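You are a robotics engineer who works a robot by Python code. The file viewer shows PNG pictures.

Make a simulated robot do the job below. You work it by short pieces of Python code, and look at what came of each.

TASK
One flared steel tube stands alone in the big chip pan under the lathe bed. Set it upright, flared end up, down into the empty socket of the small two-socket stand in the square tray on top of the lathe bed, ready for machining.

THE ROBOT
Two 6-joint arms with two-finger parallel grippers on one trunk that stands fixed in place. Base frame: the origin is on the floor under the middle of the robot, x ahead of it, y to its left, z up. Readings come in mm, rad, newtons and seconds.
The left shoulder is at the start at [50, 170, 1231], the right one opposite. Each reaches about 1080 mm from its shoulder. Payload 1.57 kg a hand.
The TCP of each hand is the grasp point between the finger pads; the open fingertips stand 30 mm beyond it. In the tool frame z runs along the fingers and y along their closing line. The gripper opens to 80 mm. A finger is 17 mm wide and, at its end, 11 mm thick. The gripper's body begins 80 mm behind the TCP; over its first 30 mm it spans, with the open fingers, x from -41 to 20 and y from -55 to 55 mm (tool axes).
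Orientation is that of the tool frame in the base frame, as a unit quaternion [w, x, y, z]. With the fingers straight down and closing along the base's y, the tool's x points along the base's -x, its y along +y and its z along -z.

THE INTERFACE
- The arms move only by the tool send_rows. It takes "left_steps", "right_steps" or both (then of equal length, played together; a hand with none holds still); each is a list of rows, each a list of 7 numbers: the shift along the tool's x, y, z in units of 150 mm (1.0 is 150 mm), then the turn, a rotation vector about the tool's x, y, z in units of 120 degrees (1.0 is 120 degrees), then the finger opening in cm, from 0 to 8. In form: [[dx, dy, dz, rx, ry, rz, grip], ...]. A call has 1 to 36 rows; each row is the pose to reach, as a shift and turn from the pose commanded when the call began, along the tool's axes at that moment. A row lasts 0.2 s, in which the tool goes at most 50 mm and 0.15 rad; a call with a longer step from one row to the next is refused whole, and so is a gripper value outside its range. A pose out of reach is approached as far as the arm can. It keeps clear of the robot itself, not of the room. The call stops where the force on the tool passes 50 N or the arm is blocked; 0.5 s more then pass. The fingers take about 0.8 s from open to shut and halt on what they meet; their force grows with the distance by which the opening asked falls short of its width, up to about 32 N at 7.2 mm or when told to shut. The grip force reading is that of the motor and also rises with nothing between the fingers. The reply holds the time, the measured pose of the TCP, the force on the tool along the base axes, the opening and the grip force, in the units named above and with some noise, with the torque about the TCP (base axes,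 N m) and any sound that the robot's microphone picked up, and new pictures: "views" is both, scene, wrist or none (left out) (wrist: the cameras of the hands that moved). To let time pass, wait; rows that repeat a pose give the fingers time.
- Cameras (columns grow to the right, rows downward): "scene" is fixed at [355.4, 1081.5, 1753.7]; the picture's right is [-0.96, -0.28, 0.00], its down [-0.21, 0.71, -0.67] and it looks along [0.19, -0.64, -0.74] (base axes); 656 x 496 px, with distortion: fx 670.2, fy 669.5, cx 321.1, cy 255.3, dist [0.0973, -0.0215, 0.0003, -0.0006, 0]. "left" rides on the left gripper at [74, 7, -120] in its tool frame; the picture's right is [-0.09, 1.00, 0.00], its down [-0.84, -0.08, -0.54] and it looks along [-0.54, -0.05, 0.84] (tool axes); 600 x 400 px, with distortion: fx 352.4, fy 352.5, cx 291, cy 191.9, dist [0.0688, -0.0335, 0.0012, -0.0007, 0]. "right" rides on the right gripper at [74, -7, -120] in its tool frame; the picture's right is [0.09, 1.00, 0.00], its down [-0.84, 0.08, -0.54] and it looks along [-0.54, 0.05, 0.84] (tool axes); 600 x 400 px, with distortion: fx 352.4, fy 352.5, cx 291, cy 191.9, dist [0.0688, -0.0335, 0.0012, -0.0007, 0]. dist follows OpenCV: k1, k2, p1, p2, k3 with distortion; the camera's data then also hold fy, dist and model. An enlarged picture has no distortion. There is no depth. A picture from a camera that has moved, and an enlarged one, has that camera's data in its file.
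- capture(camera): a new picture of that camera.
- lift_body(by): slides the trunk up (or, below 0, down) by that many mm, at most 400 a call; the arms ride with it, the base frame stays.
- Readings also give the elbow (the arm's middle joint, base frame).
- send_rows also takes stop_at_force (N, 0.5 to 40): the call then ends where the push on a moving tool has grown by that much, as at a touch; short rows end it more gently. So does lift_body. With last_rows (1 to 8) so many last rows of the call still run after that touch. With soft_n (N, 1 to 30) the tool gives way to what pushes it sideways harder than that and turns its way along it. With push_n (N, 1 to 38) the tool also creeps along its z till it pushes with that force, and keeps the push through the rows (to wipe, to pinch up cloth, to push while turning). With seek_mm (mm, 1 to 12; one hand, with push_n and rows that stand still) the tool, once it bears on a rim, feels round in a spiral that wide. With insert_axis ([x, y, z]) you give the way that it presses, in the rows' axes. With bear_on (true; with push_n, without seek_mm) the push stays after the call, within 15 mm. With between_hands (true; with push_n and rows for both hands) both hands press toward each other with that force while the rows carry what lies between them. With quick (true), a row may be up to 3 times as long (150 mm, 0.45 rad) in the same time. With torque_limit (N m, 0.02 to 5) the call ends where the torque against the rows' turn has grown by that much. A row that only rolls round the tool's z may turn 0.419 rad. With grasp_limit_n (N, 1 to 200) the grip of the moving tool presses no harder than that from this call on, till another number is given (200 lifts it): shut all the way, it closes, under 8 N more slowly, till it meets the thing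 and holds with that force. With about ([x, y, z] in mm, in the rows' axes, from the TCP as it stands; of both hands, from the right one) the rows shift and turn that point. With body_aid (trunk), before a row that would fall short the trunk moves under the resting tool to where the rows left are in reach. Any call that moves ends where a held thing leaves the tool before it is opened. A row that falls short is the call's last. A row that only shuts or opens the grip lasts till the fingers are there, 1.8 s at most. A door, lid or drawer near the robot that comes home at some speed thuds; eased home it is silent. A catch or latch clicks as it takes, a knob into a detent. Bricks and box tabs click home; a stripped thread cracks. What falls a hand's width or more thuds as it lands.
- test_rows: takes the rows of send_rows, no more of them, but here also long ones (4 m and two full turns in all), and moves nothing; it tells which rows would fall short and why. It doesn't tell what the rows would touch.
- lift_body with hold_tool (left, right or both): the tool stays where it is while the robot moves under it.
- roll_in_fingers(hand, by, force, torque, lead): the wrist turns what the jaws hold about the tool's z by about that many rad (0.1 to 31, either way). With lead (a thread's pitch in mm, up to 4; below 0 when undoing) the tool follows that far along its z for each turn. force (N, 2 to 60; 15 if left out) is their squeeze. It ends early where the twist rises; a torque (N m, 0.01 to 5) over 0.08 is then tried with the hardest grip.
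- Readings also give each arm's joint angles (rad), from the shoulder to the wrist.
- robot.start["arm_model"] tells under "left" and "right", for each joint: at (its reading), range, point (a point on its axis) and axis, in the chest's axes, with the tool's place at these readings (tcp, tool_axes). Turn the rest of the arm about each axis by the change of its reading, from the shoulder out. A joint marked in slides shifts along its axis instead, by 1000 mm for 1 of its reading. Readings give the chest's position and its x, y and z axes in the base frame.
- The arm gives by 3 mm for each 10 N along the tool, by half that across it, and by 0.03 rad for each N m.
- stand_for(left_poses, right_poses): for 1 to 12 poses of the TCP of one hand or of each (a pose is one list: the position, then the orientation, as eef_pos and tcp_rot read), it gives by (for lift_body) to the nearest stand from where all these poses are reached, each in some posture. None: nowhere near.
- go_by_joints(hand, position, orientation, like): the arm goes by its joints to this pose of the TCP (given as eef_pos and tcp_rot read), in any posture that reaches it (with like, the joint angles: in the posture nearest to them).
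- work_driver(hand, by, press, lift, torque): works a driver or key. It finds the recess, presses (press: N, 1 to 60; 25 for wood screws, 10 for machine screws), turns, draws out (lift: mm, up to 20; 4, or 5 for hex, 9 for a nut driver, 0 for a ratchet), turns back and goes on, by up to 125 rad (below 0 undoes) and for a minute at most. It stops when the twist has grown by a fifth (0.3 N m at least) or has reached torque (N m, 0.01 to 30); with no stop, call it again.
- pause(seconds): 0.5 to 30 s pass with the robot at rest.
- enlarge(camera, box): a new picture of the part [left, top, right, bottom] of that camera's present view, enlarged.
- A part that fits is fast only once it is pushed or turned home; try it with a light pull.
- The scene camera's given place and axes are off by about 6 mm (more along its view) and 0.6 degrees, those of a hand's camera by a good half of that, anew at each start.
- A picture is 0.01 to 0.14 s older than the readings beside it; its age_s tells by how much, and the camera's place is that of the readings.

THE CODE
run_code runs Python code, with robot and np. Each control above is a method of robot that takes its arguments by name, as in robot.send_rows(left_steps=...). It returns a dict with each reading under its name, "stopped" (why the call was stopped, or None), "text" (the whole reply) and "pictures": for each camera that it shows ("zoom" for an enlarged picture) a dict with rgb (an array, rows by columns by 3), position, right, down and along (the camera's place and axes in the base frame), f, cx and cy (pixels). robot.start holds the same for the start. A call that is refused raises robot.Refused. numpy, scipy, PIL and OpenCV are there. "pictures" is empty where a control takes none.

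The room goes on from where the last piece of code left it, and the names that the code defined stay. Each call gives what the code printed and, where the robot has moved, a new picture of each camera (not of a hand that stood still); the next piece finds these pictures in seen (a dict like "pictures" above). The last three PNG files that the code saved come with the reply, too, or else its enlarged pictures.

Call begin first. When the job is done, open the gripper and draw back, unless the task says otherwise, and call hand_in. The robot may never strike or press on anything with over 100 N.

Request:
begin()

```text
The code runs in /workdir/runs/start0.
t: 0.0
left_eef_pos: [793.1, 171.0, 1009.1]
left_tcp_rot: [0.0, 0.0, 1.0, 0.0]
left_wrist_force: [0.9, 0.0, 0.2]
left_moment: [-0.01, -0.01, -0.01]
left_finger_gap: 80.1
left_grip_force: 0.0
left_joint angles: [0.0, 0.0, 0.173, 0.168, 0.0, -1.569, -0.002]
left_elbow: [691.4, 169.9, 1231.6]
right_eef_pos: [794.3, -170.9, 1007.6]
right_tcp_rot: [-0.001, 0.001, 1.0, 0.0]
right_wrist_force: [-0.7, 0.3, -0.4]
right_moment: [0.0, 0.01, 0.01]
right_finger_gap: 80.0
right_grip_force: 0.1
right_joint angles: [0.0, 0.0, 0.148, 0.194, 0.0, -1.571, 0.0]
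right_elbow: [694.0, -170.2, 1230.8]
trunk travel left (down, up): [-736.0, 234.0]
chest position: [2.5, -0.2, 1230.3]
chest axes: [[1.0, 0.0, -0.0018], [0.0, 1.0, 0.0], [0.0018, 0.0, 1.0]]
at 0 s; pictures: scene, right, left
```

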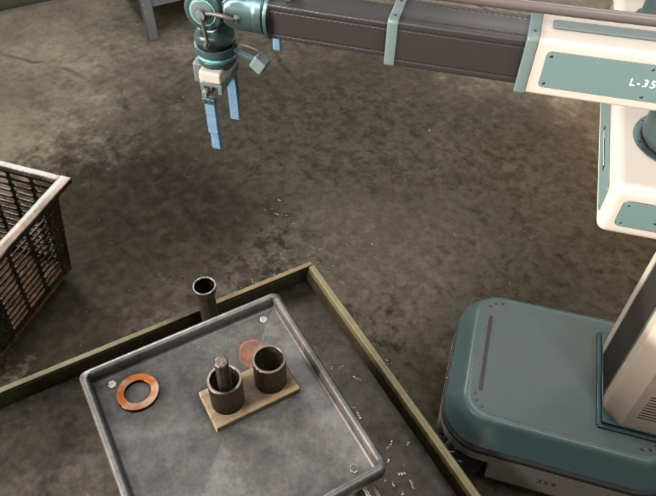

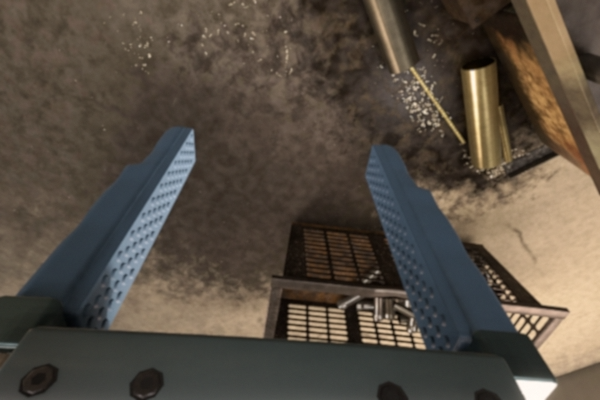

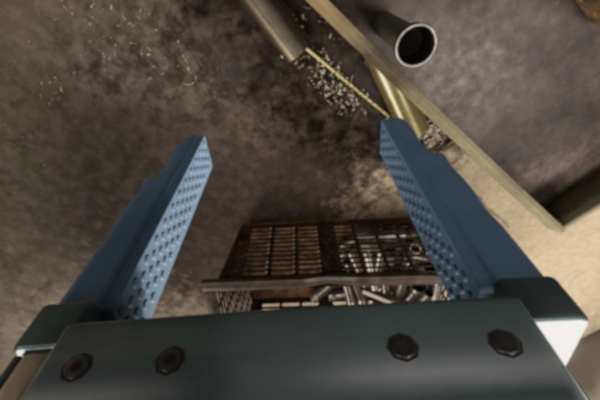

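```python
import json
for k,v in robot.start.items():
    if k not in ('pictures',):
        print(k, v)
for c,p in robot.start['pictures'].items():
    print(c, {k:(v if k!='rgb' else v.shape) for k,v in p.items()})
r=robot.enlarge(camera='scene', box=[160,260,320,440])
r2=robot.enlarge(camera='scene', box=[0,230,420,496])
```

```text
stopped None
text t: 0.0
left_eef_pos: [793.1, 171.0, 1009.1]
left_tcp_rot: [0.0, 0.0, 1.0, 0.0]
left_wrist_force: [0.9, 0.0, 0.2]
left_moment: [-0.01, -0.01, -0.01]
left_finger_gap: 80.1
left_grip_force: 0.0
left_joint angles: [0.0, 0.0, 0.173, 0.168, 0.0, -1.569, -0.002]
left_elbow: [691.4, 169.9, 1231.6]
right_eef_pos: [794.3, -170.9, 1007.6]
right_tcp_rot: [-0.001, 0.001, 1.0, 0.0]
right_wrist_force: [-0.7, 0.3, -0.4]
right_moment: [0.0, 0.01, 0.01]
right_finger_gap: 80.0
right_grip_force: 0.1
right_joint angles: [0.0, 0.0, 0.148, 0.194, 0.0, -1.571, 0.0]
right_elbow: [694.0, -170.2, 1230.8]
trunk travel left (down, up): [-736.0, 234.0]
chest position: [2.5, -0.2, 1230.3]
chest axes: [[1.0, 0.0, -0.0018], [0.0, 1.0, 0.0], [0.0018, 0.0, 1.0]]
t 0.0
left_eef_pos [793.1, 171.0, 1009.1]
left_tcp_rot [0.0, 0.0, 1.0, 0.0]
left_wrist_force [0.9, 0.0, 0.2]
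left_moment [-0.01, -0.01, -0.01]
left_finger_gap 80.1
left_grip_force 0.0
left_joint angles [0.0, 0.0, 0.173, 0.168, 0.0, -1.569, -0.002]
left_elbow [691.4, 169.9, 1231.6]
right_eef_pos [794.3, -170.9, 1007.6]
right_tcp_rot [-0.001, 0.001, 1.0, 0.0]
right_wrist_force [-0.7, 0.3, -0.4]
right_moment [0.0, 0.01, 0.01]
right_finger_gap 80.0
right_grip_force 0.1
right_joint angles [0.0, 0.0, 0.148, 0.194, 0.0, -1.571, 0.0]
right_elbow [694.0, -170.2, 1230.8]
trunk travel left (down, up) [-736.0, 234.0]
chest position [2.5, -0.2, 1230.3]
chest axes [[1.0, 0.0, -0.0018], [0.0, 1.0, 0.0], [0.0018, 0.0, 1.0]]
arm_model {'left': {'at': [0.00017, 0.0, 0.17314, 0.16825, 0.00052, -1.56905, -0.00087], 'range': [[-1.8675, 1.8675], [0.0, 0.0], [0.0, 0.24435], [0.0, 0.24435], [-2.86234, 2.86234], [-2.00713, 2.00713], [-3.00197, 3.00197]], 'point': [[48.0, 170.0, -109.2], [47.8, 170.0, 0.8], [501.0, 170.1, 1.6], [689.3, 170.1, 1.9], [689.3, 170.1, 1.9], [789.3, 170.1, 2.1], [789.5, 170.1, -62.9]], 'axis': [[-0.0018, 0.0, 1.0], [0.0, 0.0, 0.0], [1.0, 0.0001, 0.0018], [1.0, 0.0001, 0.0018], [-1.0, -0.0001, -0.0018], [0.0001, -1.0, 0.0006], [-0.0036, 0.0006, 1.0]], 'slides': [False, False, True, True, False, False, False], 'tcp': [790.0, 170.0, -217.9], 'tool_axes': [[-1.0, 0.0007, -0.0036], [0.0007, 1.0, -0.0006], [0.0036, -0.0006, -1.0]]}, 'right': {'at': [0.0, 0.00017, 0.14783, 0.19391, 0.0, -1.5701, 0.0], 'range': [[-1.8675, 1.8675], [0.0, 0.0], [0.0, 0.24435], [0.0, 0.24435], [-2.86234, 2.86234], [-2.00713, 2.00713], [-3.00197, 3.00197]], 'point': [[48.0, -170.0, -109.2], [47.8, -170.0, 0.8], [475.6, -170.0, 1.6], [689.4, -170.0, 1.9], [689.4, -170.0, 1.9], [789.4, -170.0, 2.1], [789.6, -170.0, -62.9]], 'axis': [[0.0018, 0.0, -1.0], [0.0, 0.0, 0.0], [1.0, 0.0, 0.0018], [1.0, 0.0, 0.0018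], [1.0, 0.0, 0.0018], [0.0, -1.0, 0.0], [0.0025, 0.0, -1.0]], 'slides': [False, False, True, True, False, False, False], 'tcp': [790.0, -170.0, -217.9], 'tool_axes': [[-1.0, 0.0001, -0.0025], [0.0001, 1.0, 0.0], [0.0025, 0.0, -1.0]]}}
scene {'position': array([ 355.4, 1081.5, 1753.7]), 'right': array([-0.9595, -0.2818,  0.    ]), 'down': array([-0.2095,  0.7132, -0.669 ]), 'along': array([ 0.1885, -0.6418, -0.7433]), 'f': 670.2, 'cx': 321.1, 'cy': 255.3, 'fy': 669.5, 'dist': array([ 0.0973, -0.0215,  0.0003, -0.0006,  0.    ]), 'model': 'radial', 'age_s': 0.072, 'rgb': (496, 656, 3)}
right {'position': array([ 720.7, -178.8, 1128.9]), 'right': array([-0.0917,  0.9958, -0.0021]), 'down': array([0.8377, 0.0783, 0.5405]), 'along': array([ 0.5384,  0.0478, -0.8413]), 'f': 352.4, 'cx': 291.0, 'cy': 191.9, 'fy': 352.5, 'dist': array([ 0.0688, -0.0335,  0.0012, -0.0007,  0.    ]), 'model': 'radial', 'age_s': 0.031, 'rgb': (400, 600, 3)}
left {'position': array([ 720.6,  178. , 1129.6]), 'right': array([ 0.0925,  0.9957, -0.0016]), 'down': array([ 0.8378, -0.077 ,  0.5406]), 'along': array([ 0.5381, -0.0513, -0.8413]), 'f': 352.4, 'cx': 291.0, 'cy': 191.9, 'fy': 352.5, 'dist': array([ 0.0688, -0.0335,  0.0012, -0.0007,  0.    ]), 'model': 'radial', 'age_s': 0.021, 'rgb': (400, 600, 3)}
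at 0 s; pictures: 002_zoom.png, 003_zoom.png
```

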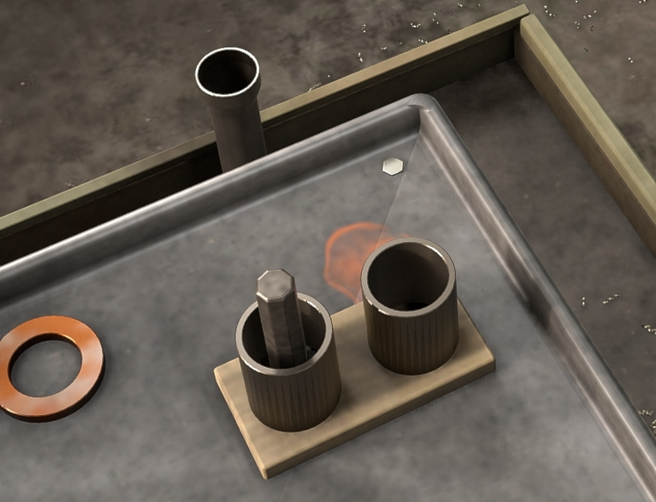

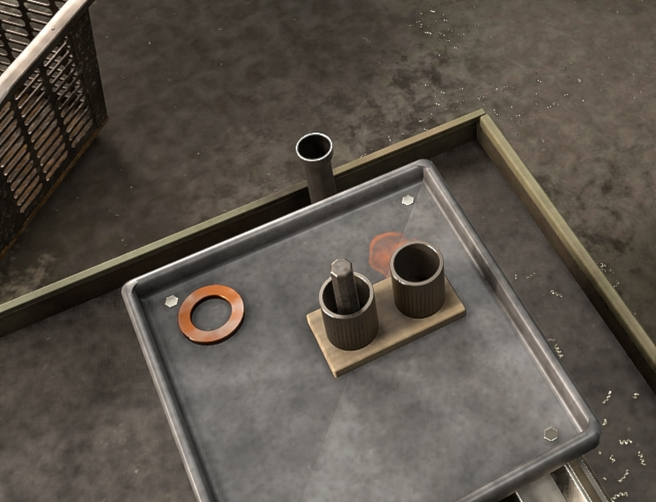

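```python
import cv2
from scipy.spatial.transform import Rotation as Rot
from PIL import Image
def ray(p,u,v):
    fy=p.get('fy',p['f'])
    K=np.array([[p['f'],0,p['cx']],[0,fy,p['cy']],[0,0,1]],float)
    d=p.get('dist',None)
    if d is None: d=np.zeros(5)
    x,y=cv2.undistortPoints(np.array([[[u,v]]],float),K,np.array(d,float))[0,0]
    r=np.array(p['right'])*x+np.array(p['down'])*y+np.array(p['along'])
    return np.array(p['position'],float), r/np.linalg.norm(r)
def proj(p,X):
    X=np.atleast_2d(np.array(X,float))
    fy=p.get('fy',p['f'])
    K=np.array([[p['f'],0,p['cx']],[0,fy,p['cy']],[0,0,1]],float)
    d=p.get('dist',None)
    if d is None: d=np.zeros(5)
    Rm=np.array([p['right'],p['down'],p['along']])
    Xc=(X-np.array(p['position']))@Rm.T
    return cv2.projectPoints(Xc,np.zeros(3),np.zeros(3),K,np.array(d,float))[0][:,0,:]
def tri(rays):
    A=np.zeros((3,3));b=np.zeros(3)
    for o,d in rays:
        M=np.eye(3)-np.outer(d,d);A+=M;b+=M@o
    X=np.linalg.solve(A,b)
    return X,[np.linalg.norm(np.cross(X-o,d)) for o,d in rays]
def onz(p,u,v,z):
    o,d=ray(p,u,v);return o+d*(z-o[2])/d[2]
S0=robot.start['pictures']['scene'];L0=robot.start['pictures']['left'];R0=robot.start['pictures']['right']
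print(tri([ray(S0,204.5,285.5),ray(L0,416,45)]))
for z in (700,750,800,850,900,950,1000,1050):
    print(z,onz(S0,269,358,z),onz(S0,310,263,z), onz(S0,275,294,z),onz(S0,81,376,z),onz(S0,384,466,z))
r=robot.enlarge(camera='left', box=[330,0,510,120])
print({k:v for k,v in r['pictures']['zoom'].items() if k!='rgb'})
```

```text
(array([820.23097163, 314.03726844, 695.69133366]), [np.float64(7.318600084985349), np.float64(7.3186000849855475)])
700 [643.00860227 444.87808585 700.        ] [638.7941848  199.06274623 700.        ] [681.96249052 298.23668097 700.        ] [954.09555784 573.32532292 700.        ] [393.07135204 587.90676086 700.        ]
750 [629.36104593 475.08696476 750.        ] [625.34661031 240.93601442 750.        ] [666.46650065 335.40396383 750.        ] [925.68635418 597.43914455 750.        ] [391.2837772  611.32866648 750.        ]
800 [615.7134896  505.29584367 800.        ] [611.89903582 282.80928261 800.        ] [650.97051078 372.57124669 800.        ] [897.27715053 621.55296618 800.        ] [389.49620237 634.75057211 800.        ]
850 [602.06593326 535.50472258 850.        ] [598.45146133 324.68255079 850.        ] [635.47452091 409.73852955 850.        ] [868.86794687 645.66678781 850.        ] [387.70862754 658.17247773 850.        ]
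900 [588.41837692 565.71360149 900.        ] [585.00388684 366.55581898 900.        ] [619.97853104 446.90581242 900.        ] [840.45874322 669.78060945 900.        ] [385.9210527  681.59438336 900.        ]
950 [574.77082058 595.9224804  950.        ] [571.55631235 408.42908717 950.        ] [604.48254117 484.07309528 950.        ] [812.04953956 693.89443108 950.        ] [384.13347787 705.01628898 950.        ]
1000 [ 561.12326424  626.13135931 1000.        ] [ 558.10873786  450.30235535 1000.        ] [ 588.9865513   521.24037814 1000.        ] [ 783.64033591  718.00825271 1000.        ] [ 382.34590304  728.43819461 1000.        ]
1050 [ 547.4757079   656.34023822 1050.        ] [ 544.66116337  492.17562354 1050.        ] [ 573.49056143  558.407661   1050.        ] [ 755.23113225  742.12207434 1050.        ] [ 380.5583282   751.86010023 1050.        ]
{'position': array([ 720.6,  178. , 1129.6]), 'right': array([ 0.0925,  0.9957, -0.0016]), 'down': array([ 0.8378, -0.077 ,  0.5406]), 'along': array([ 0.5381, -0.0513, -0.8413]), 'f': 1178.6, 'cx': -123.2, 'cy': 631.7, 'age_s': 0.021}
at 0 s; pictures: 004_zoom.png
```

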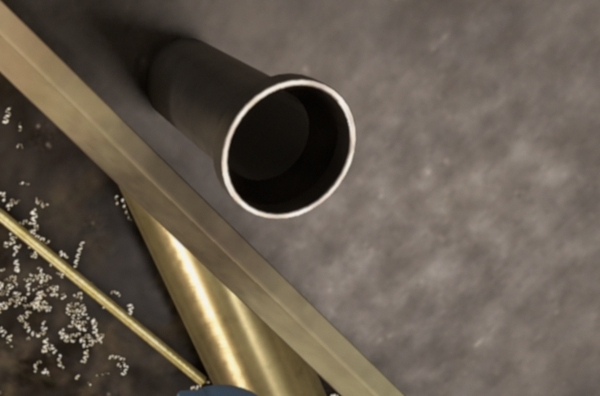

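```python
def q2R(q): return Rot.from_quat([q[1],q[2],q[3],q[0]]).as_matrix()
def R2q(R):
    x,y,z,w=Rot.from_matrix(R).as_quat(); return [w,x,y,z]
Rdown=np.array([[-1,0,0],[0,1,0],[0,0,-1.]])
def Rz(deg): return Rot.from_euler('z',deg,degrees=True).as_matrix()
def Ry(deg): return Rot.from_euler('y',deg,degrees=True).as_matrix()
def Rx(deg): return Rot.from_euler('x',deg,degrees=True).as_matrix()
last=robot.start
def state():
    global last
    last=robot.pause(seconds=0.5); return last
def pose(h='left',r=None):
    r=r or last
    return np.array(r[h+'_eef_pos'],float), q2R(r[h+'_tcp_rot'])
def mkrows(p0,R0_,p1,R1,grip,step=30,astep=0.1,hold=0):
    dp=R0_.T@(np.array(p1,float)-p0)
    rv=Rot.from_matrix(R0_.T@R1).as_rotvec()
    n=int(max(1,np.ceil(np.linalg.norm(dp)/step),np.ceil(np.linalg.norm(rv)/astep)))
    rows=[list(dp*(i/n)/150)+list(rv*(i/n)/np.radians(120))+[grip] for i in range(1,n+1)]
    rows+= [rows[-1]]*hold
    return [[float(x) for x in r] for r in rows]
def brief(r,h='left'):
    p,R=pose(h,r)
    print('t',r['t'],'pos',p,'z',R[:,2].round(3),'y',R[:,1].round(3),'F',r[h+'_wrist_force'],'M',r[h+'_moment'],'gap',r[h+'_finger_gap'],'gf',r[h+'_grip_force'],'q',r[h+'_joint angles'],'stopped',r['stopped'])
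def move(p1,R1=None,grip=8,h='left',step=30,astep=0.1,hold=0,test=False,**kw):
    global last
    p0,Rc=pose(h)
    if R1 is None: R1=Rc
    rows=mkrows(p0,Rc,p1,R1,grip,step,astep,hold)
    if test:
        r=robot.test_rows(**{h+'_steps':rows}); print(r['text']); return r
    r=robot.send_rows(**{h+'_steps':rows},**kw)
    last=r; brief(r,h)
    return r
last=robot.lift_body(by=180)
print(last['text'])
move([760,330,1189],Rz(0)@Rdown,test=True)
```

```text
t: 2.6
left_eef_pos: [794.1, 168.4, 1187.8]
left_tcp_rot: [-0.001, 0.0, 1.0, 0.0]
left_wrist_force: [-0.5, 0.4, -0.3]
left_moment: [0.04, -0.02, 0.03]
left_finger_gap: 80.1
left_grip_force: 0.0
left_joint angles: [0.0, 0.0, 0.173, 0.169, 0.0, -1.571, 0.0]
left_elbow: [692.0, 168.9, 1409.2]
right_eef_pos: [793.9, -169.6, 1187.4]
right_tcp_rot: [-0.001, 0.001, 1.0, 0.0]
right_wrist_force: [-0.3, -0.2, -0.8]
right_moment: [0.05, -0.02, 0.03]
right_finger_gap: 80.0
right_grip_force: 0.0
right_joint angles: [0.0, 0.0, 0.148, 0.194, 0.0, -1.571, 0.0]
right_elbow: [690.0, -170.6, 1410.6]
trunk travel left (down, up): [-916.0, 54.0]
chest position: [2.8, -0.5, 1410.1]
chest axes: [[1.0, 0.0, -0.0019], [0.0, 1.0, 0.0], [0.0019, 0.0, 1.0]]
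every row is in reach
at 3 s; pictures: scene, right, left
```

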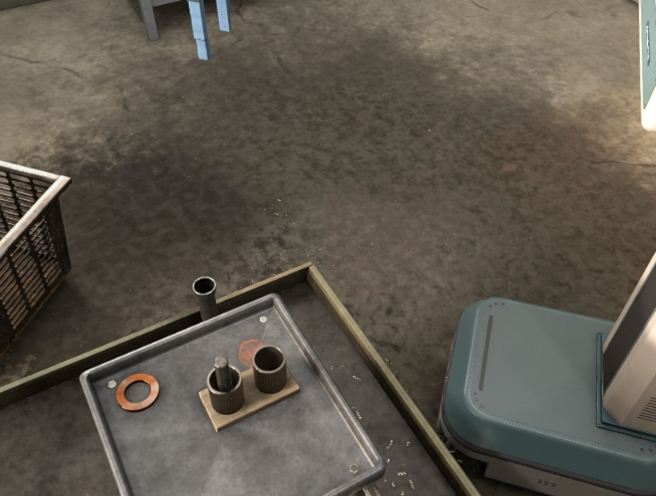

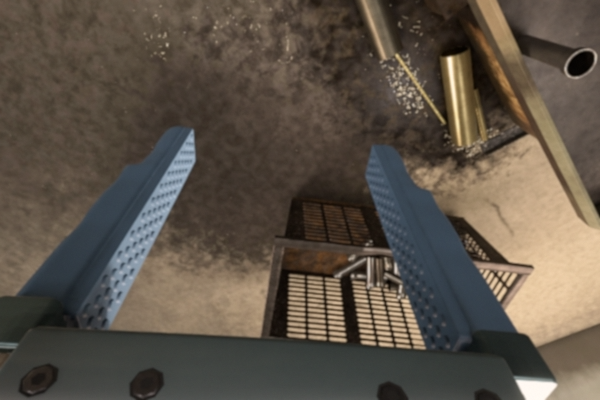

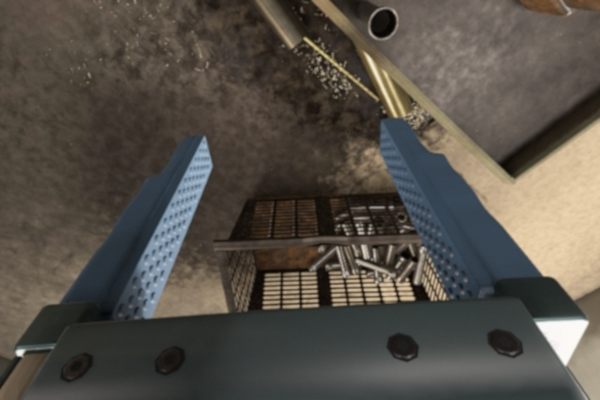

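```python
L1=seen['left'];R1_=seen['right']
print(tri([ray(L0,416,45),ray(L1,383,23),ray(R1_,580,63)]))
Rv=Rz(20)@Ry(20)@Rdown
move([640,400,1195],Rv,test=True)
r=move([640,400,1195],Rv)
```

```text
(array([818.2473087 , 316.50864444, 679.87210264]), [np.float64(1.9363942069254088), np.float64(2.11606876261431), np.float64(3.9787261625598744)])
left hand would fall short: row 8, 9, 10 (row 8: the arm can't take that pose from this posture; short by 27.0 mm and 0.052 rad; no clear posture reaches the last pose from here; it does with the tool turned by [0.227, -0.122, -0.07] rad about the base axes; with body_aid the robot looks for a place from which the rows are in reach)
t 4.5 pos [ 691.   326.3 1194.8] z [-0.22  -0.067 -0.973] y [-0.228  0.974 -0.016] F [0.0, 0.0, 0.5] M [0.0, 0.02, 0.01] gap 80.1 gf 0.0 q [0.243, 0.0, 0.155, 0.152, 0.012, -1.799, -0.012] stopped None
at 5 s; pictures: scene, left
```

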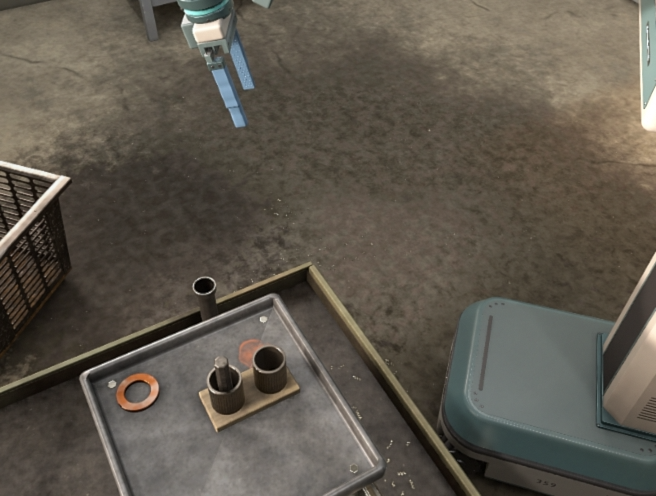

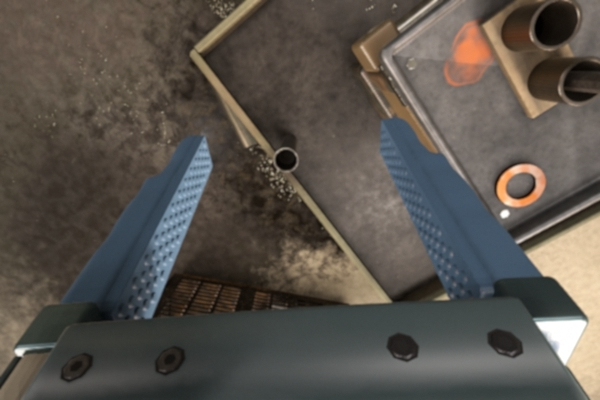

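```python
print(r['text'])
L2=seen['left'];S2=seen['scene']
print('tube',tri([ray(L0,416,45),ray(L1,383,23),ray(R1_,580,63),ray(L2,285.5,159)]))
print('tube',tri([ray(S0,204.5,285.5),ray(L2,285.5,159)]))
print('socket',tri([ray(S0,269.5,358.5),ray(L2,556,23)]))
print('ring',tri([ray(S0,137.5,392),ray(L2,521,185)]))
print('bolt',tri([ray(S0,263,320),ray(L2,411,64)]))
print('bolt2',tri([ray(S0,112,384),ray(L2,505,214)]))
print('pan corner',tri([ray(S0,310,263),ray(L2,192,52)]))
r=robot.enlarge(camera='left', box=[340,0,600,240])
r=robot.enlarge(camera='left', box=[180,40,400,240])
```

```text
t: 4.5
left_eef_pos: [691.0, 326.3, 1194.8]
left_tcp_rot: [-0.114, -0.113, 0.987, -0.021]
left_wrist_force: [0.0, 0.0, 0.5]
left_moment: [0.0, 0.02, 0.01]
left_finger_gap: 80.1
left_grip_force: 0.0
left_joint angles: [0.243, 0.0, 0.155, 0.152, 0.012, -1.799, -0.012]
left_elbow: [640.9, 312.4, 1408.9]
left hand out of reach, approached as far as the arm can: row 7 (row 7: the arm can't take that pose from this posture; short by 10.0 mm and 0.017 rad)
right_eef_pos: [793.7, -169.3, 1187.7]
right_tcp_rot: [-0.001, 0.001, 1.0, 0.0]
right_wrist_force: [0.4, -0.5, 0.1]
right_moment: [0.0, 0.0, 0.0]
right_finger_gap: 80.0
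right_grip_force: 0.0
right_joint angles: [0.0, 0.0, 0.148, 0.194, 0.0, -1.571, 0.0]
right_elbow: [690.0, -170.6, 1410.6]
left joints allow a turn about the tool's z of: [2.967, -2.967]
trunk travel left (down, up): [-916.0, 54.0]
chest position: [2.5, -0.2, 1410.1]
chest axes: [[1.0, 0.0, -0.0017], [0.0, 1.0, -0.0002], [0.0017, 0.0002, 1.0]]
tube (array([817.51603436, 315.6516669 , 681.17881131]), [np.float64(1.6484117091515837), np.float64(1.5489841085076337), np.float64(4.491047457656757), np.float64(1.6697796218978174)])
tube (array([818.32773592, 316.92412915, 700.11721295]), [np.float64(7.322702211772413), np.float64(7.322702211772211)])
socket (array([578.46389506, 573.59116968, 914.76290408]), [np.float64(5.191043143210713), np.float64(5.191043143210889)])
ring (array([767.32621231, 646.72182203, 847.8784651 ]), [np.float64(6.328872942282578), np.float64(6.3288729422828816)])
bolt (array([633.01700956, 460.87919146, 842.5478857 ]), [np.float64(6.101694742372554), np.float64(6.10169474237256)])
bolt2 (array([813.44013777, 642.95620726, 843.73510932]), [np.float64(5.83125248457717), np.float64(5.8312524845770435)])
pan corner (array([660.95947793, 110.07139355, 597.57487153]), [np.float64(6.19866004590358), np.float64(6.198660045903609)])
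at 5 s; pictures: 011_zoom.png, 012_zoom.png
```

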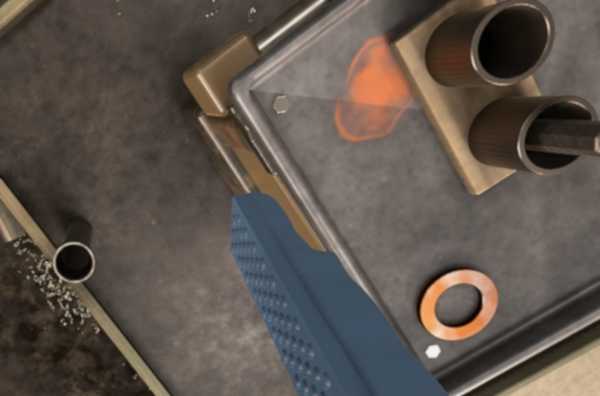

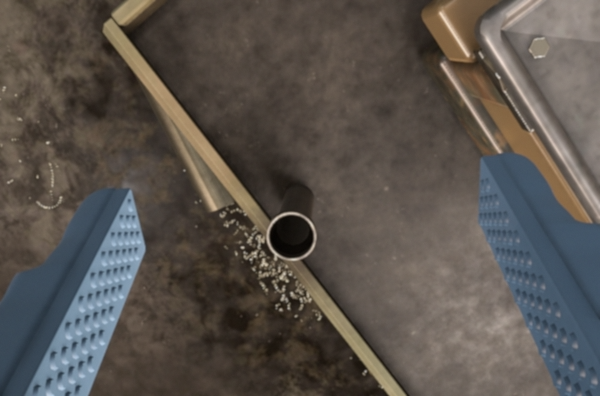

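```python
print('basket',tri([ray(R0,275,280),ray(R1_,275,238)]),tri([ray(R0,567,311),ray(R1_,532,268),ray(S0,68,179)]))
def pol(rad,az,z): return np.array([50+rad*np.cos(np.radians(az)),170+rad*np.sin(np.radians(az)),z])
Rv=Rz(37)@Ry(10)@Rdown
pv=pol(717,37,1192)
t=move(pv,Rv,test=True)
if 'every row' in t['text']:
    r=move(pv,Rv)
    print(pv)
```

```text
basket (array([1461.23965783, -159.75836258,  432.00122304]), [np.float64(2.974901555757875), np.float64(2.9749015557578873)]) (array([1113.20621715,  251.1410541 ,  835.65017102]), [np.float64(47.52153737071826), np.float64(33.1523643556518), np.float64(19.163668853926563)])
every row is in reach
t 7.0 pos [ 623.6  601.3 1191.7] z [-0.142 -0.104 -0.984] y [-0.601  0.799  0.002] F [0.2, 0.8, -0.2] M [0.06, 0.02, 0.02] gap 80.1 gf 0.0 q [0.646, 0.0, 0.18, 0.175, -0.002, -1.745, 0.002] stopped None
[ 622.6216607  601.5013716 1192.       ]
at 7 s; pictures: scene, left
```

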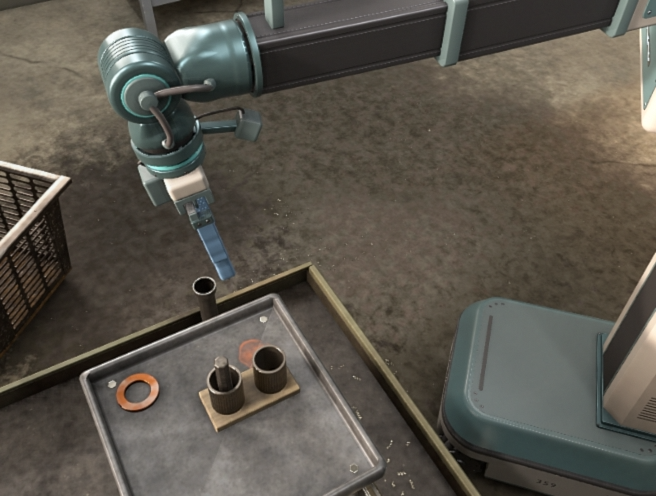

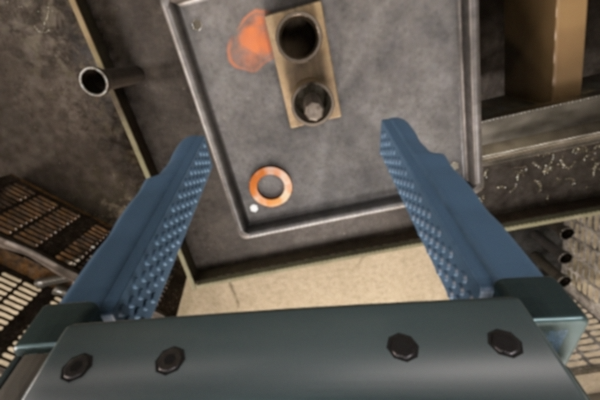

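```python
L3=seen['left']
Z3=robot.enlarge(camera='left', box=[240,0,360,130])['pictures']['zoom']
print('socket',tri([ray(L3,298.5,36),ray(L2,556,23)]))
print('ring',tri([ray(L3,270.5,186),ray(L2,521,185)]))
print('rod top',tri([ray(L3,314,108),ray(S0,221.5,362)]))
print('tube',tri([ray(L3,93,81),ray(L2,285.5,159),ray(L0,416,45)]))
last=robot.lift_body(by=-140);brief(last)
L4=robot.capture(camera='left')['pictures']['left']
Z4=robot.enlarge(camera='left', box=[240,0,360,80])['pictures']['zoom']
```

```text
socket (array([572.93526742, 575.04235233, 909.17685399]), [np.float64(0.26207905519701447), np.float64(0.26207905519702374)])
ring (array([761.81972157, 646.31547412, 844.69805869]), [np.float64(0.08948144444866128), np.float64(0.08948144444854189)])
rod top (array([626.80911025, 625.58122507, 960.91669665]), [np.float64(6.001354106529548), np.float64(6.001354106529766)])
tube (array([815.27222852, 314.87978116, 687.04070846]), [np.float64(1.312641721498829), np.float64(0.8166837856184732), np.float64(0.5632010593480312)])
t 9.1 pos [ 623.8  600.5 1052.3] z [-0.135 -0.106 -0.985] y [-0.603  0.798 -0.003] F [0.1, 0.3, 0.3] M [-0.02, -0.01, 0.01] gap 80.1 gf 0.0 q [0.646, 0.0, 0.178, 0.175, 0.002, -1.744, 0.002] stopped None
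at 9 s; pictures: scene, right, left, 016_zoom.png, 019_zoom.png
```

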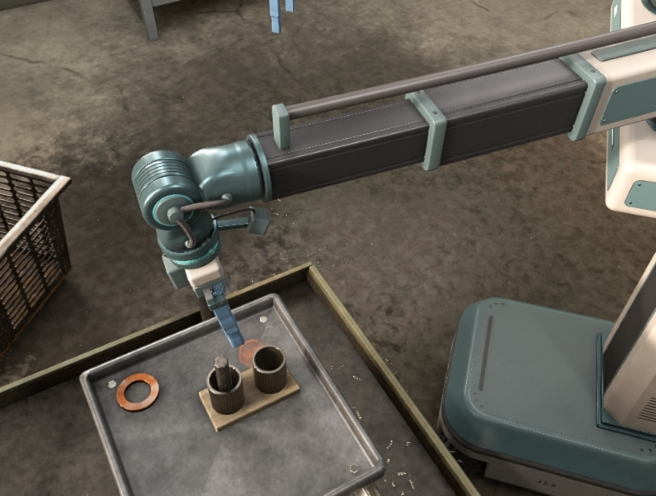

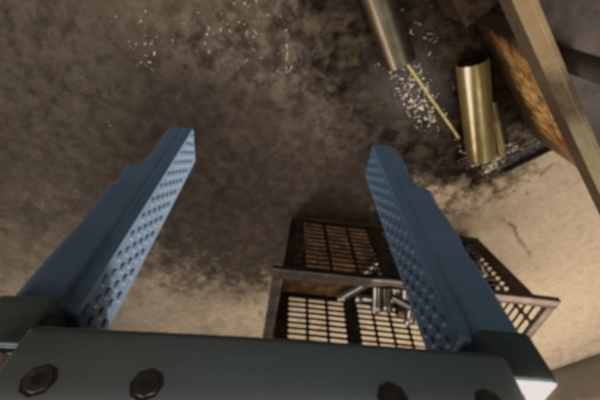

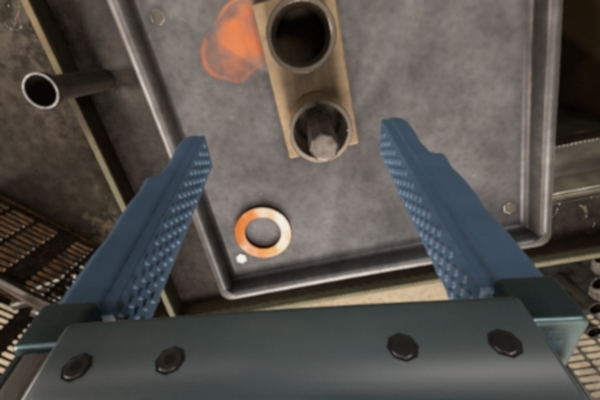

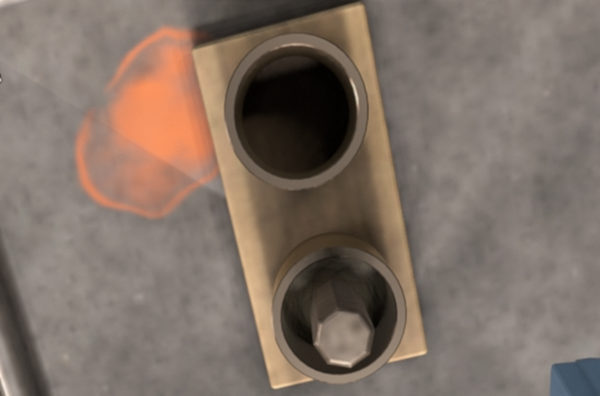

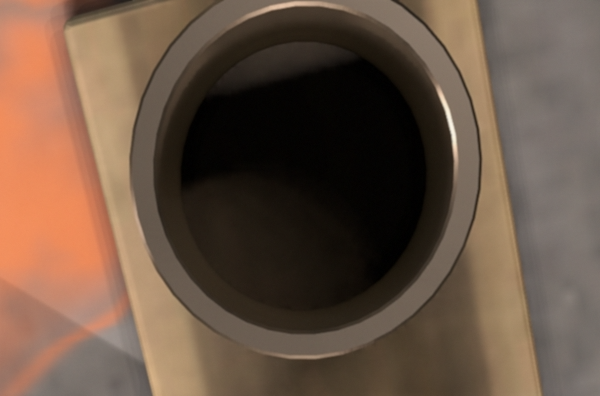

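```python
def circ(P):
    P=np.array(P)[:,:2];A=np.c_[2*P,np.ones(len(P))];b=(P**2).sum(1)
    s=np.linalg.lstsq(A,b,rcond=None)[0];r=np.sqrt(s[2]+s[0]**2+s[1]**2)
    return s[:2].round(1),round(2*r,1),(np.linalg.norm(P-s[:2],axis=1)-r).round(1)
for z in (900,905,909,915):
    print(z)
    print(' Z4 outer',circ([onz(Z4,u,v,z) for u,v in [(131,175),(481,160),(305,359),(190,30),(410,14),(180,301),(430,300)]]))
    print(' Z4 inner',circ([onz(Z4,u,v,z) for u,v in [(155,170),(455,160),(305,333),(305,4)]]))
    print(' Z3 outer',circ([onz(Z3,u,v,z) for u,v in [(224,112),(368,110),(296,33),(296,190)]]))
for z in (845,850,855,860):
    print(z,' bottom',circ([onz(Z4,u,v,z) for u,v in [(181,180),(426,175),(305,41),(305,310)]]))
    print(z,' plate', onz(Z3,194,47,z).round(1),onz(Z4,66,25,z).round(1))
r=robot.enlarge(camera='left', box=[10,50,130,130]);Zt=r['pictures']['zoom']
```

```text
900
 Z4 outer (array([573.1, 575.8]), np.float64(51.0), array([ 0.2,  0.1,  0. , -0.2,  0. , -0. , -0.1]))
 Z4 inner (array([573. , 575.5]), np.float64(44.0), array([-0., -0.,  0.,  0.]))
 Z3 outer (array([574.5, 576.3]), np.float64(51.0), array([-0., -0.,  0.,  0.]))
905
 Z4 outer (array([573.2, 575.8]), np.float64(50.1), array([ 0.2,  0.1,  0. , -0.2,  0. , -0. , -0.1]))
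 Z4 inner (array([573.1, 575.5]), np.float64(43.2), array([-0., -0.,  0.,  0.]))
 Z3 outer (array([574.5, 576.3]), np.float64(50.4), array([-0., -0.,  0.,  0.]))
909
 Z4 outer (array([573.3, 575.8]), np.float64(49.4), array([ 0.2,  0.1,  0. , -0.2,  0. , -0. , -0.1]))
 Z4 inner (array([573.1, 575.5]), np.float64(42.6), array([-0., -0.,  0.,  0.]))
 Z3 outer (array([574.6, 576.3]), np.float64(49.9), array([-0., -0.,  0.,  0.]))
915
 Z4 outer (array([573.4, 575.8]), np.float64(48.3), array([ 0.1,  0.1,  0. , -0.1,  0. , -0. , -0.1]))
 Z4 inner (array([573.2, 575.5]), np.float64(41.7), array([-0., -0.,  0.,  0.]))
 Z3 outer (array([574.6, 576.3]), np.float64(49.2), array([-0., -0.,  0.,  0.]))
845  bottom (array([573. , 575.8]), np.float64(43.0), array([-0.1, -0.1,  0.1,  0.1]))
845  plate [574.7 529.5 845. ] [574.  528.6 845. ]
850  bottom (array([573. , 575.8]), np.float64(42.4), array([-0.1, -0.1,  0.1,  0.1]))
850  plate [574.7 530.  850. ] [574.1 529.3 850. ]
855  bottom (array([573.1, 575.8]), np.float64(41.7), array([-0.1, -0.1,  0.1,  0.1]))
855  plate [574.8 530.4 855. ] [574.1 530.  855. ]
860  bottom (array([573.2, 575.8]), np.float64(41.1), array([-0.1, -0.1,  0.1,  0.1]))
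860  plate [574.8 530.9 860. ] [574.2 530.6 860. ]
at 9 s; pictures: 021_zoom.png
```

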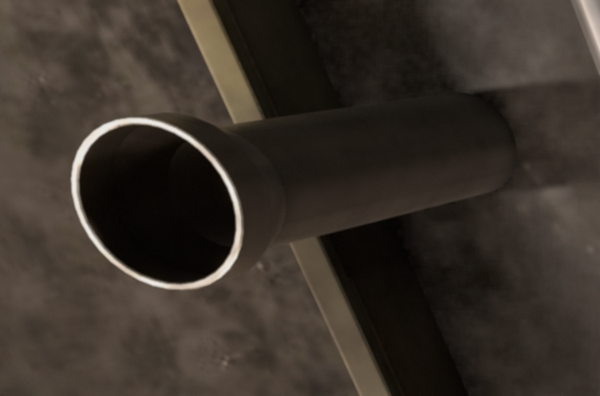

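```python
X,e=tri([ray(Zt,157,203),ray(L2,285.5,159),ray(L0,416,45),ray(L3,93,81)]);print(X,e)
z=X[2]
print('mouth',circ([onz(Zt,u,v,z) for u,v in [(71,180),(243,225),(130,117),(183,290)]]))
for zb in (520,530,540,550,560,570):
    print(zb, circ([onz(Zt,u,v,zb) for u,v in [(470,93),(503,112),(516,150),(508,180),(490,192)]]), proj(Zt,[X[0],X[1],zb]))
az=np.degrees(np.arctan2(X[1]-170,X[0]-50));rad=np.hypot(X[1]-170,X[0]-50);print(az,rad)
Rv=Rz(az)@Rdown
pv=pol(rad-30,az,1052)
t=move(pv,Rv,test=True)
if 'every row' in t['text']:
    r=move(pv,Rv)
```

```text
[815.4588376  314.98273977 686.39924648] [np.float64(0.37189029875190494), np.float64(0.8275136171642737), np.float64(0.5675971100154888), np.float64(1.3563630997466427)]
mouth (array([816. , 315.6]), np.float64(46.5), array([-0., -0.,  0.,  0.]))
520 (array([813.3, 319. ]), np.float64(35.8), array([-0.2,  0.5, -0.5,  0. ,  0.1])) [[455.1202001  141.89948462]]
530 (array([809.7, 322.8]), np.float64(35.2), array([-0.2,  0.5, -0.5,  0. ,  0.1])) [[441.20903317 144.69532567]]
540 (array([806.2, 326.7]), np.float64(34.7), array([-0.2,  0.5, -0.5,  0. ,  0.1])) [[426.88698151 147.57374559]]
550 (array([802.6, 330.5]), np.float64(34.1), array([-0.2,  0.5, -0.5,  0. ,  0.1])) [[412.13556822 150.53845783]]
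560 (array([799.1, 334.4]), np.float64(33.6), array([-0.2,  0.5, -0.4,  0. ,  0.1])) [[396.93519168 153.59340188]]
570 (array([795.5, 338.3]), np.float64(33.1), array([-0.2,  0.5, -0.4,  0. ,  0.1])) [[381.2650387  156.74276076]]
10.725133200434447 779.06817859324
every row is in reach
t 10.8 pos [ 699.9  462.3 1048.9] z [-0.08  -0.044 -0.996] y [-0.42   0.907 -0.006] F [0.0, 0.6, -0.3] M [0.01, 0.02, 0.01] gap 80.1 gf 0.0 q [0.426, 0.0, 0.168, 0.162, 0.009, -1.662, 0.007] stopped None
at 11 s; pictures: scene, left
```

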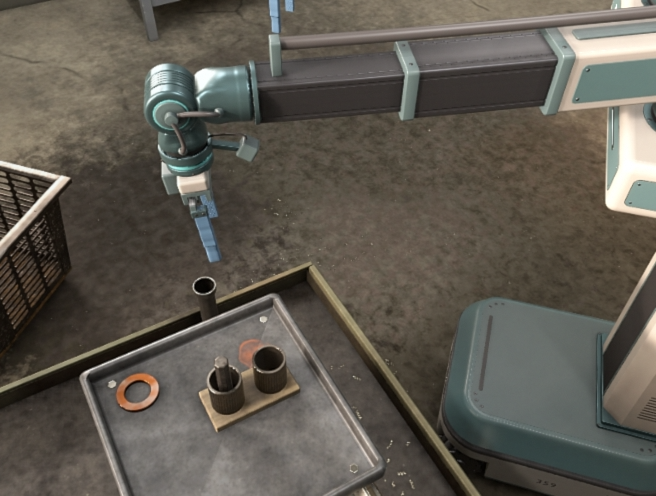

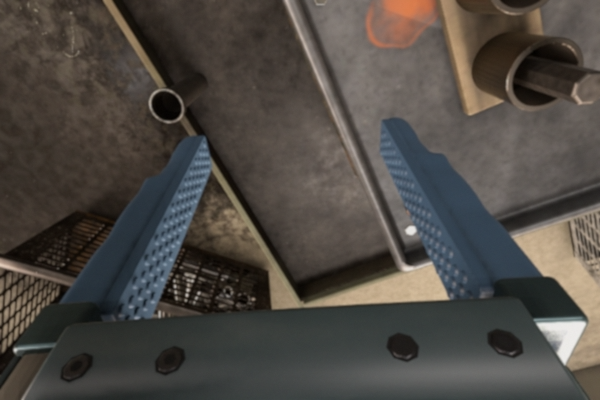

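```python
print(r['text'])
L5=seen['left']
state();brief(last)
t=move(pv,Rv,test=True,step=15)
```

```text
t: 10.8
left_eef_pos: [699.9, 462.3, 1048.9]
left_tcp_rot: [-0.044, -0.215, 0.976, -0.013]
left_wrist_force: [0.0, 0.6, -0.3]
left_moment: [0.01, 0.02, 0.01]
left_finger_gap: 80.1
left_grip_force: 0.0
left_joint angles: [0.426, 0.0, 0.168, 0.162, 0.009, -1.662, 0.007]
left_elbow: [626.3, 428.8, 1271.0]
left hand out of reach, approached as far as the arm can: row 6 (row 6: the arm can't take that pose from this posture; short by 10.0 mm and 0.017 rad)
right_eef_pos: [792.5, -168.6, 1048.6]
right_tcp_rot: [-0.001, 0.001, 1.0, 0.0]
right_wrist_force: [-1.0, -0.3, -0.1]
right_moment: [0.02, 0.0, 0.0]
right_finger_gap: 80.0
right_grip_force: 0.0
right_joint angles: [0.0, 0.0, 0.148, 0.194, 0.0, -1.571, 0.0]
right_elbow: [692.3, -171.0, 1270.2]
left joints allow a turn about the tool's z of: [2.967, -2.967]
trunk travel left (down, up): [-776.0, 194.0]
chest position: [2.4, 1.3, 1269.6]
chest axes: [[1.0, 0.0001, -0.0016], [-0.0001, 1.0, -0.0005], [0.0016, 0.0005, 1.0]]
t 11.3 pos [ 699.9  462.4 1048.9] z [-0.08  -0.046 -0.996] y [-0.421  0.907 -0.008] F [0.2, 0.9, 0.6] M [0.01, 0.03, 0.03] gap 80.1 gf 0.1 q [0.428, 0.0, 0.168, 0.162, 0.009, -1.662, 0.007] stopped None
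left hand would fall short: row 10, 11, 12 (row 10: the arm can't take that pose from this posture; short by 8.0 mm and 0.017 rad; no clear posture reaches the last pose from here; with body_aid the robot looks for a place from which the rows are in reach)
at 11 s; pictures: scene
```

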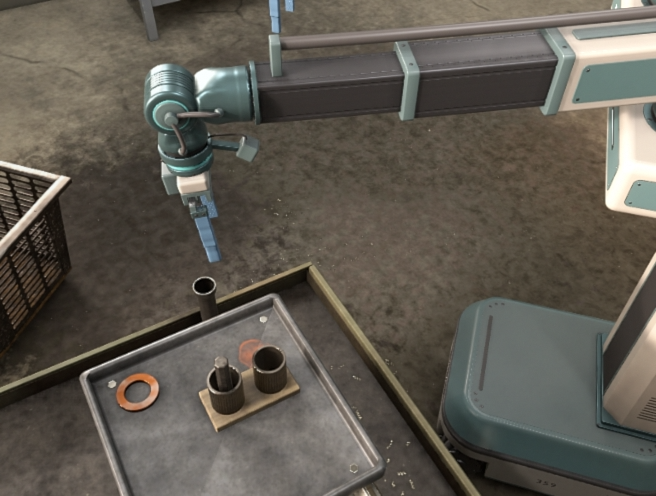

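```python
for z in (1044,1046,1047,1048,1049,1050):
    print(z,end=' ');t=move(pol(rad-30,az,z),Rv,test=True,step=20)
```

```text
1044 left hand would fall short: row 5, 6, 7, 8, 9 (row 5: the arm can't take that pose from this posture; short by 19.0 mm and 0.035 rad; no clear posture reaches the last pose from here; with body_aid the robot looks for a place from which the rows are in reach)
1046 left hand would fall short: row 7, 9 (row 7: the arm can't take that pose from this posture; short by 20.0 mm and 0.035 rad; no clear posture reaches the last pose from here; with body_aid the robot looks for a place from which the rows are in reach)
1047 every row is in reach
1048 every row is in reach
1049 every row is in reach
1050 every row is in reach
at 11 s; pictures: scene
```

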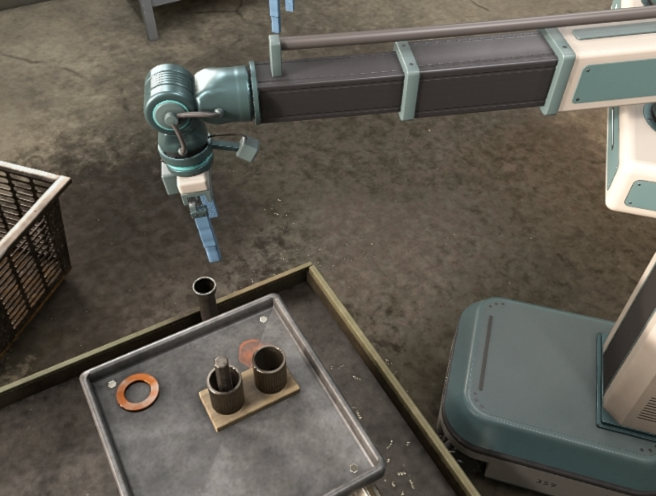

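```python
def side(P,az):
    P=np.array(P);a=np.radians(az);d=P[:2]-[50,170]
    return round(d@[np.cos(a),np.sin(a)]),round(d@[-np.sin(a),np.cos(a)]),round(P[2])
for z in (750,790,830):
    print('bed corner',side(onz(L2,352,48,z),az),side(onz(L2,360,73,z),az))
for z in (850,870):
    print('tray corner',side(onz(L2,380,52,z),az),side(onz(S0,275,294,z),az))
r=move(pol(rad-30,az,1048.5),Rv,step=20)
L6=robot.capture(camera='left')['pictures']['left']
print(r['text'])
```

```text
bed corner (595, 113, 750) (631, 126, 750)
bed corner (596, 108, 790) (630, 120, 790)
bed corner (598, 103, 830) (629, 114, 830)
tray corner (605, 135, 850) (620, 127, 850)
tray corner (605, 131, 870) (617, 142, 870)
t 13.6 pos [ 786.3  309.9 1048.3] z [-0.004 -0.    -1.   ] y [-0.183  0.983  0.   ] F [-0.6, 0.0, -0.4] M [-0.04, 0.02, 0.03] gap 80.1 gf 0.0 q [0.187, 0.0, 0.176, 0.171, 0.0, -1.573, -0.002] stopped None
t: 13.6
left_eef_pos: [786.3, 309.9, 1048.3]
left_tcp_rot: [-0.002, -0.092, 0.996, 0.0]
left_wrist_force: [-0.6, 0.0, -0.4]
left_moment: [-0.04, 0.02, 0.03]
left_finger_gap: 80.1
left_grip_force: 0.0
left_joint angles: [0.187, 0.0, 0.176, 0.171, 0.0, -1.573, -0.002]
left_elbow: [685.7, 290.9, 1269.4]
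right_eef_pos: [792.5, -168.9, 1048.4]
right_tcp_rot: [-0.001, 0.001, 1.0, 0.0]
right_wrist_force: [0.4, 0.7, 0.5]
right_moment: [-0.01, 0.05, -0.01]
right_finger_gap: 80.0
right_grip_force: 0.1
right_joint angles: [0.0, 0.0, 0.148, 0.194, 0.0, -1.571, 0.0]
right_elbow: [692.3, -171.0, 1270.2]
left joints allow a turn about the tool's z of: [2.967, -2.967]
trunk travel left (down, up): [-776.0, 194.0]
chest position: [2.6, 0.9, 1269.6]
chest axes: [[1.0, 0.0, -0.0017], [0.0, 1.0, -0.0003], [0.0017, 0.0003, 1.0]]
at 14 s; pictures: scene, left
```

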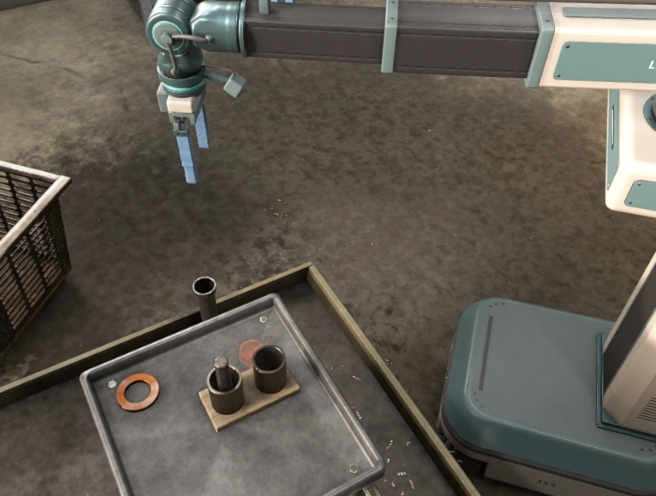

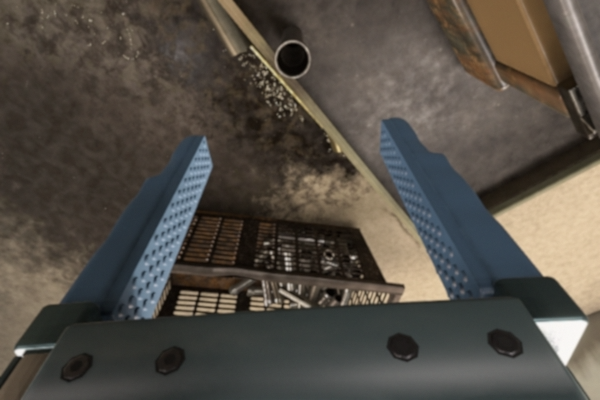

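```python
last=robot.lift_body(by=-260);brief(last)
L7=robot.capture(camera='left')['pictures']['left']
print(proj(L7,X))
u,v=proj(L7,X)[0]
Z7=robot.enlarge(camera='left', box=[int(u-90),max(0,int(v-80)),int(u+90),max(0,int(v-80))+130])['pictures']['zoom']
```

```text
t 16.9 pos [787.  308.5 788.4] z [-0.004 -0.    -1.   ] y [-0.185  0.983  0.   ] F [-0.3, 0.3, -0.5] M [0.01, 0.01, 0.02] gap 80.1 gf 0.0 q [0.187, 0.0, 0.176, 0.173, 0.002, -1.573, -0.002] stopped None
[[295.25030462 143.74751199]]
at 17 s; pictures: scene, right, left, 040_zoom.png
```

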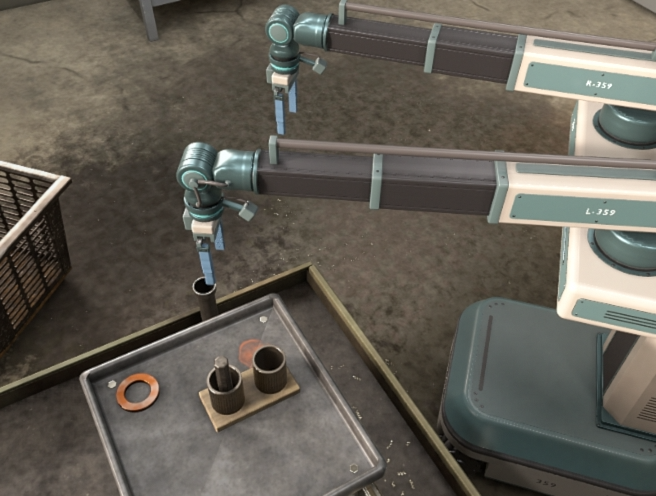

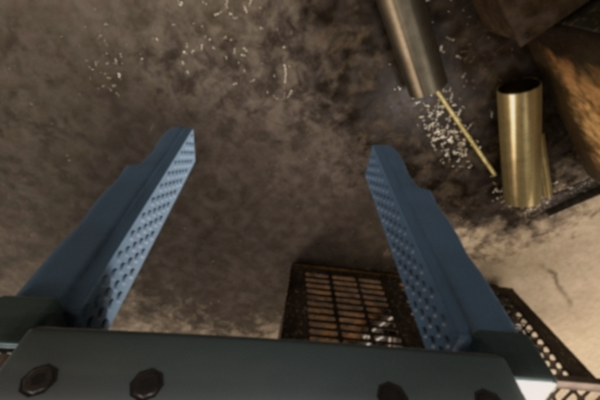

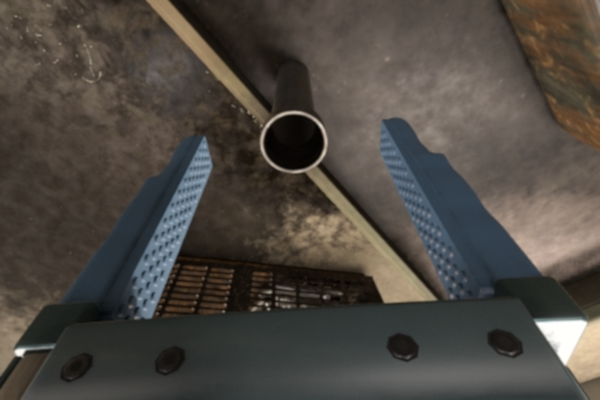

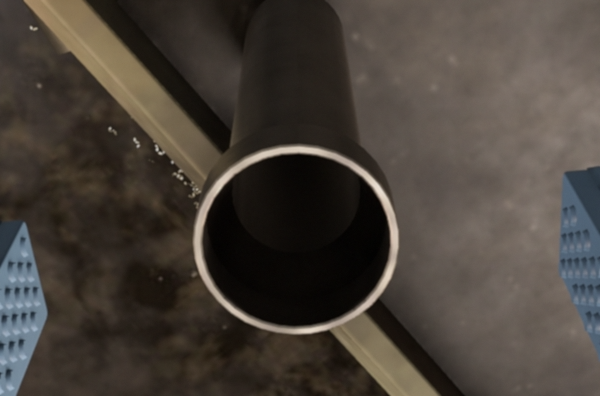

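```python
for z in (682,686,690):
    print(z,circ([onz(Z7,u,v,z) for u,v in [(193,240),(399,240),(296,145),(296,334)]]))
p,Rc=pose()
for s in (-1,1):
    for x in (8.5,-8.5):
        print(s,x,proj(L7,p+Rc@[x,s*40,30]))
Za=robot.enlarge(camera='left', box=[170,110,260,190])['pictures']['zoom']
Zb=robot.enlarge(camera='left', box=[345,100,435,180])['pictures']['zoom']
for s,Z in ((-1,Za),(1,Zb)):
    for x in (8.5,-8.5):
        print(s,x,proj(Z,p+Rc@[x,s*40,30]))
```

```text
682 (array([817.5, 314.1]), np.float64(47.1), array([-0., -0.,  0.,  0.]))
686 (array([815.6, 313.9]), np.float64(46.3), array([-0., -0.,  0.,  0.]))
690 (array([813.8, 313.7]), np.float64(45.5), array([-0., -0.,  0.,  0.]))
-1 8.5 [[201.08144635 142.65090481]]
-1 -8.5 [[209.19845628 174.37725181]]
1 8.5 [[375.30665174 127.84960596]]
1 -8.5 [[373.89178828 161.16137805]]
-1 8.5 [[230.70957493 161.81613519]]
-1 -8.5 [[270.11198725 318.34749372]]
1 8.5 [[228.79768289 137.77960174]]
1 -8.5 [[222.374148   302.28807283]]
at 17 s; pictures: 042_zoom.png, 043_zoom.png
```

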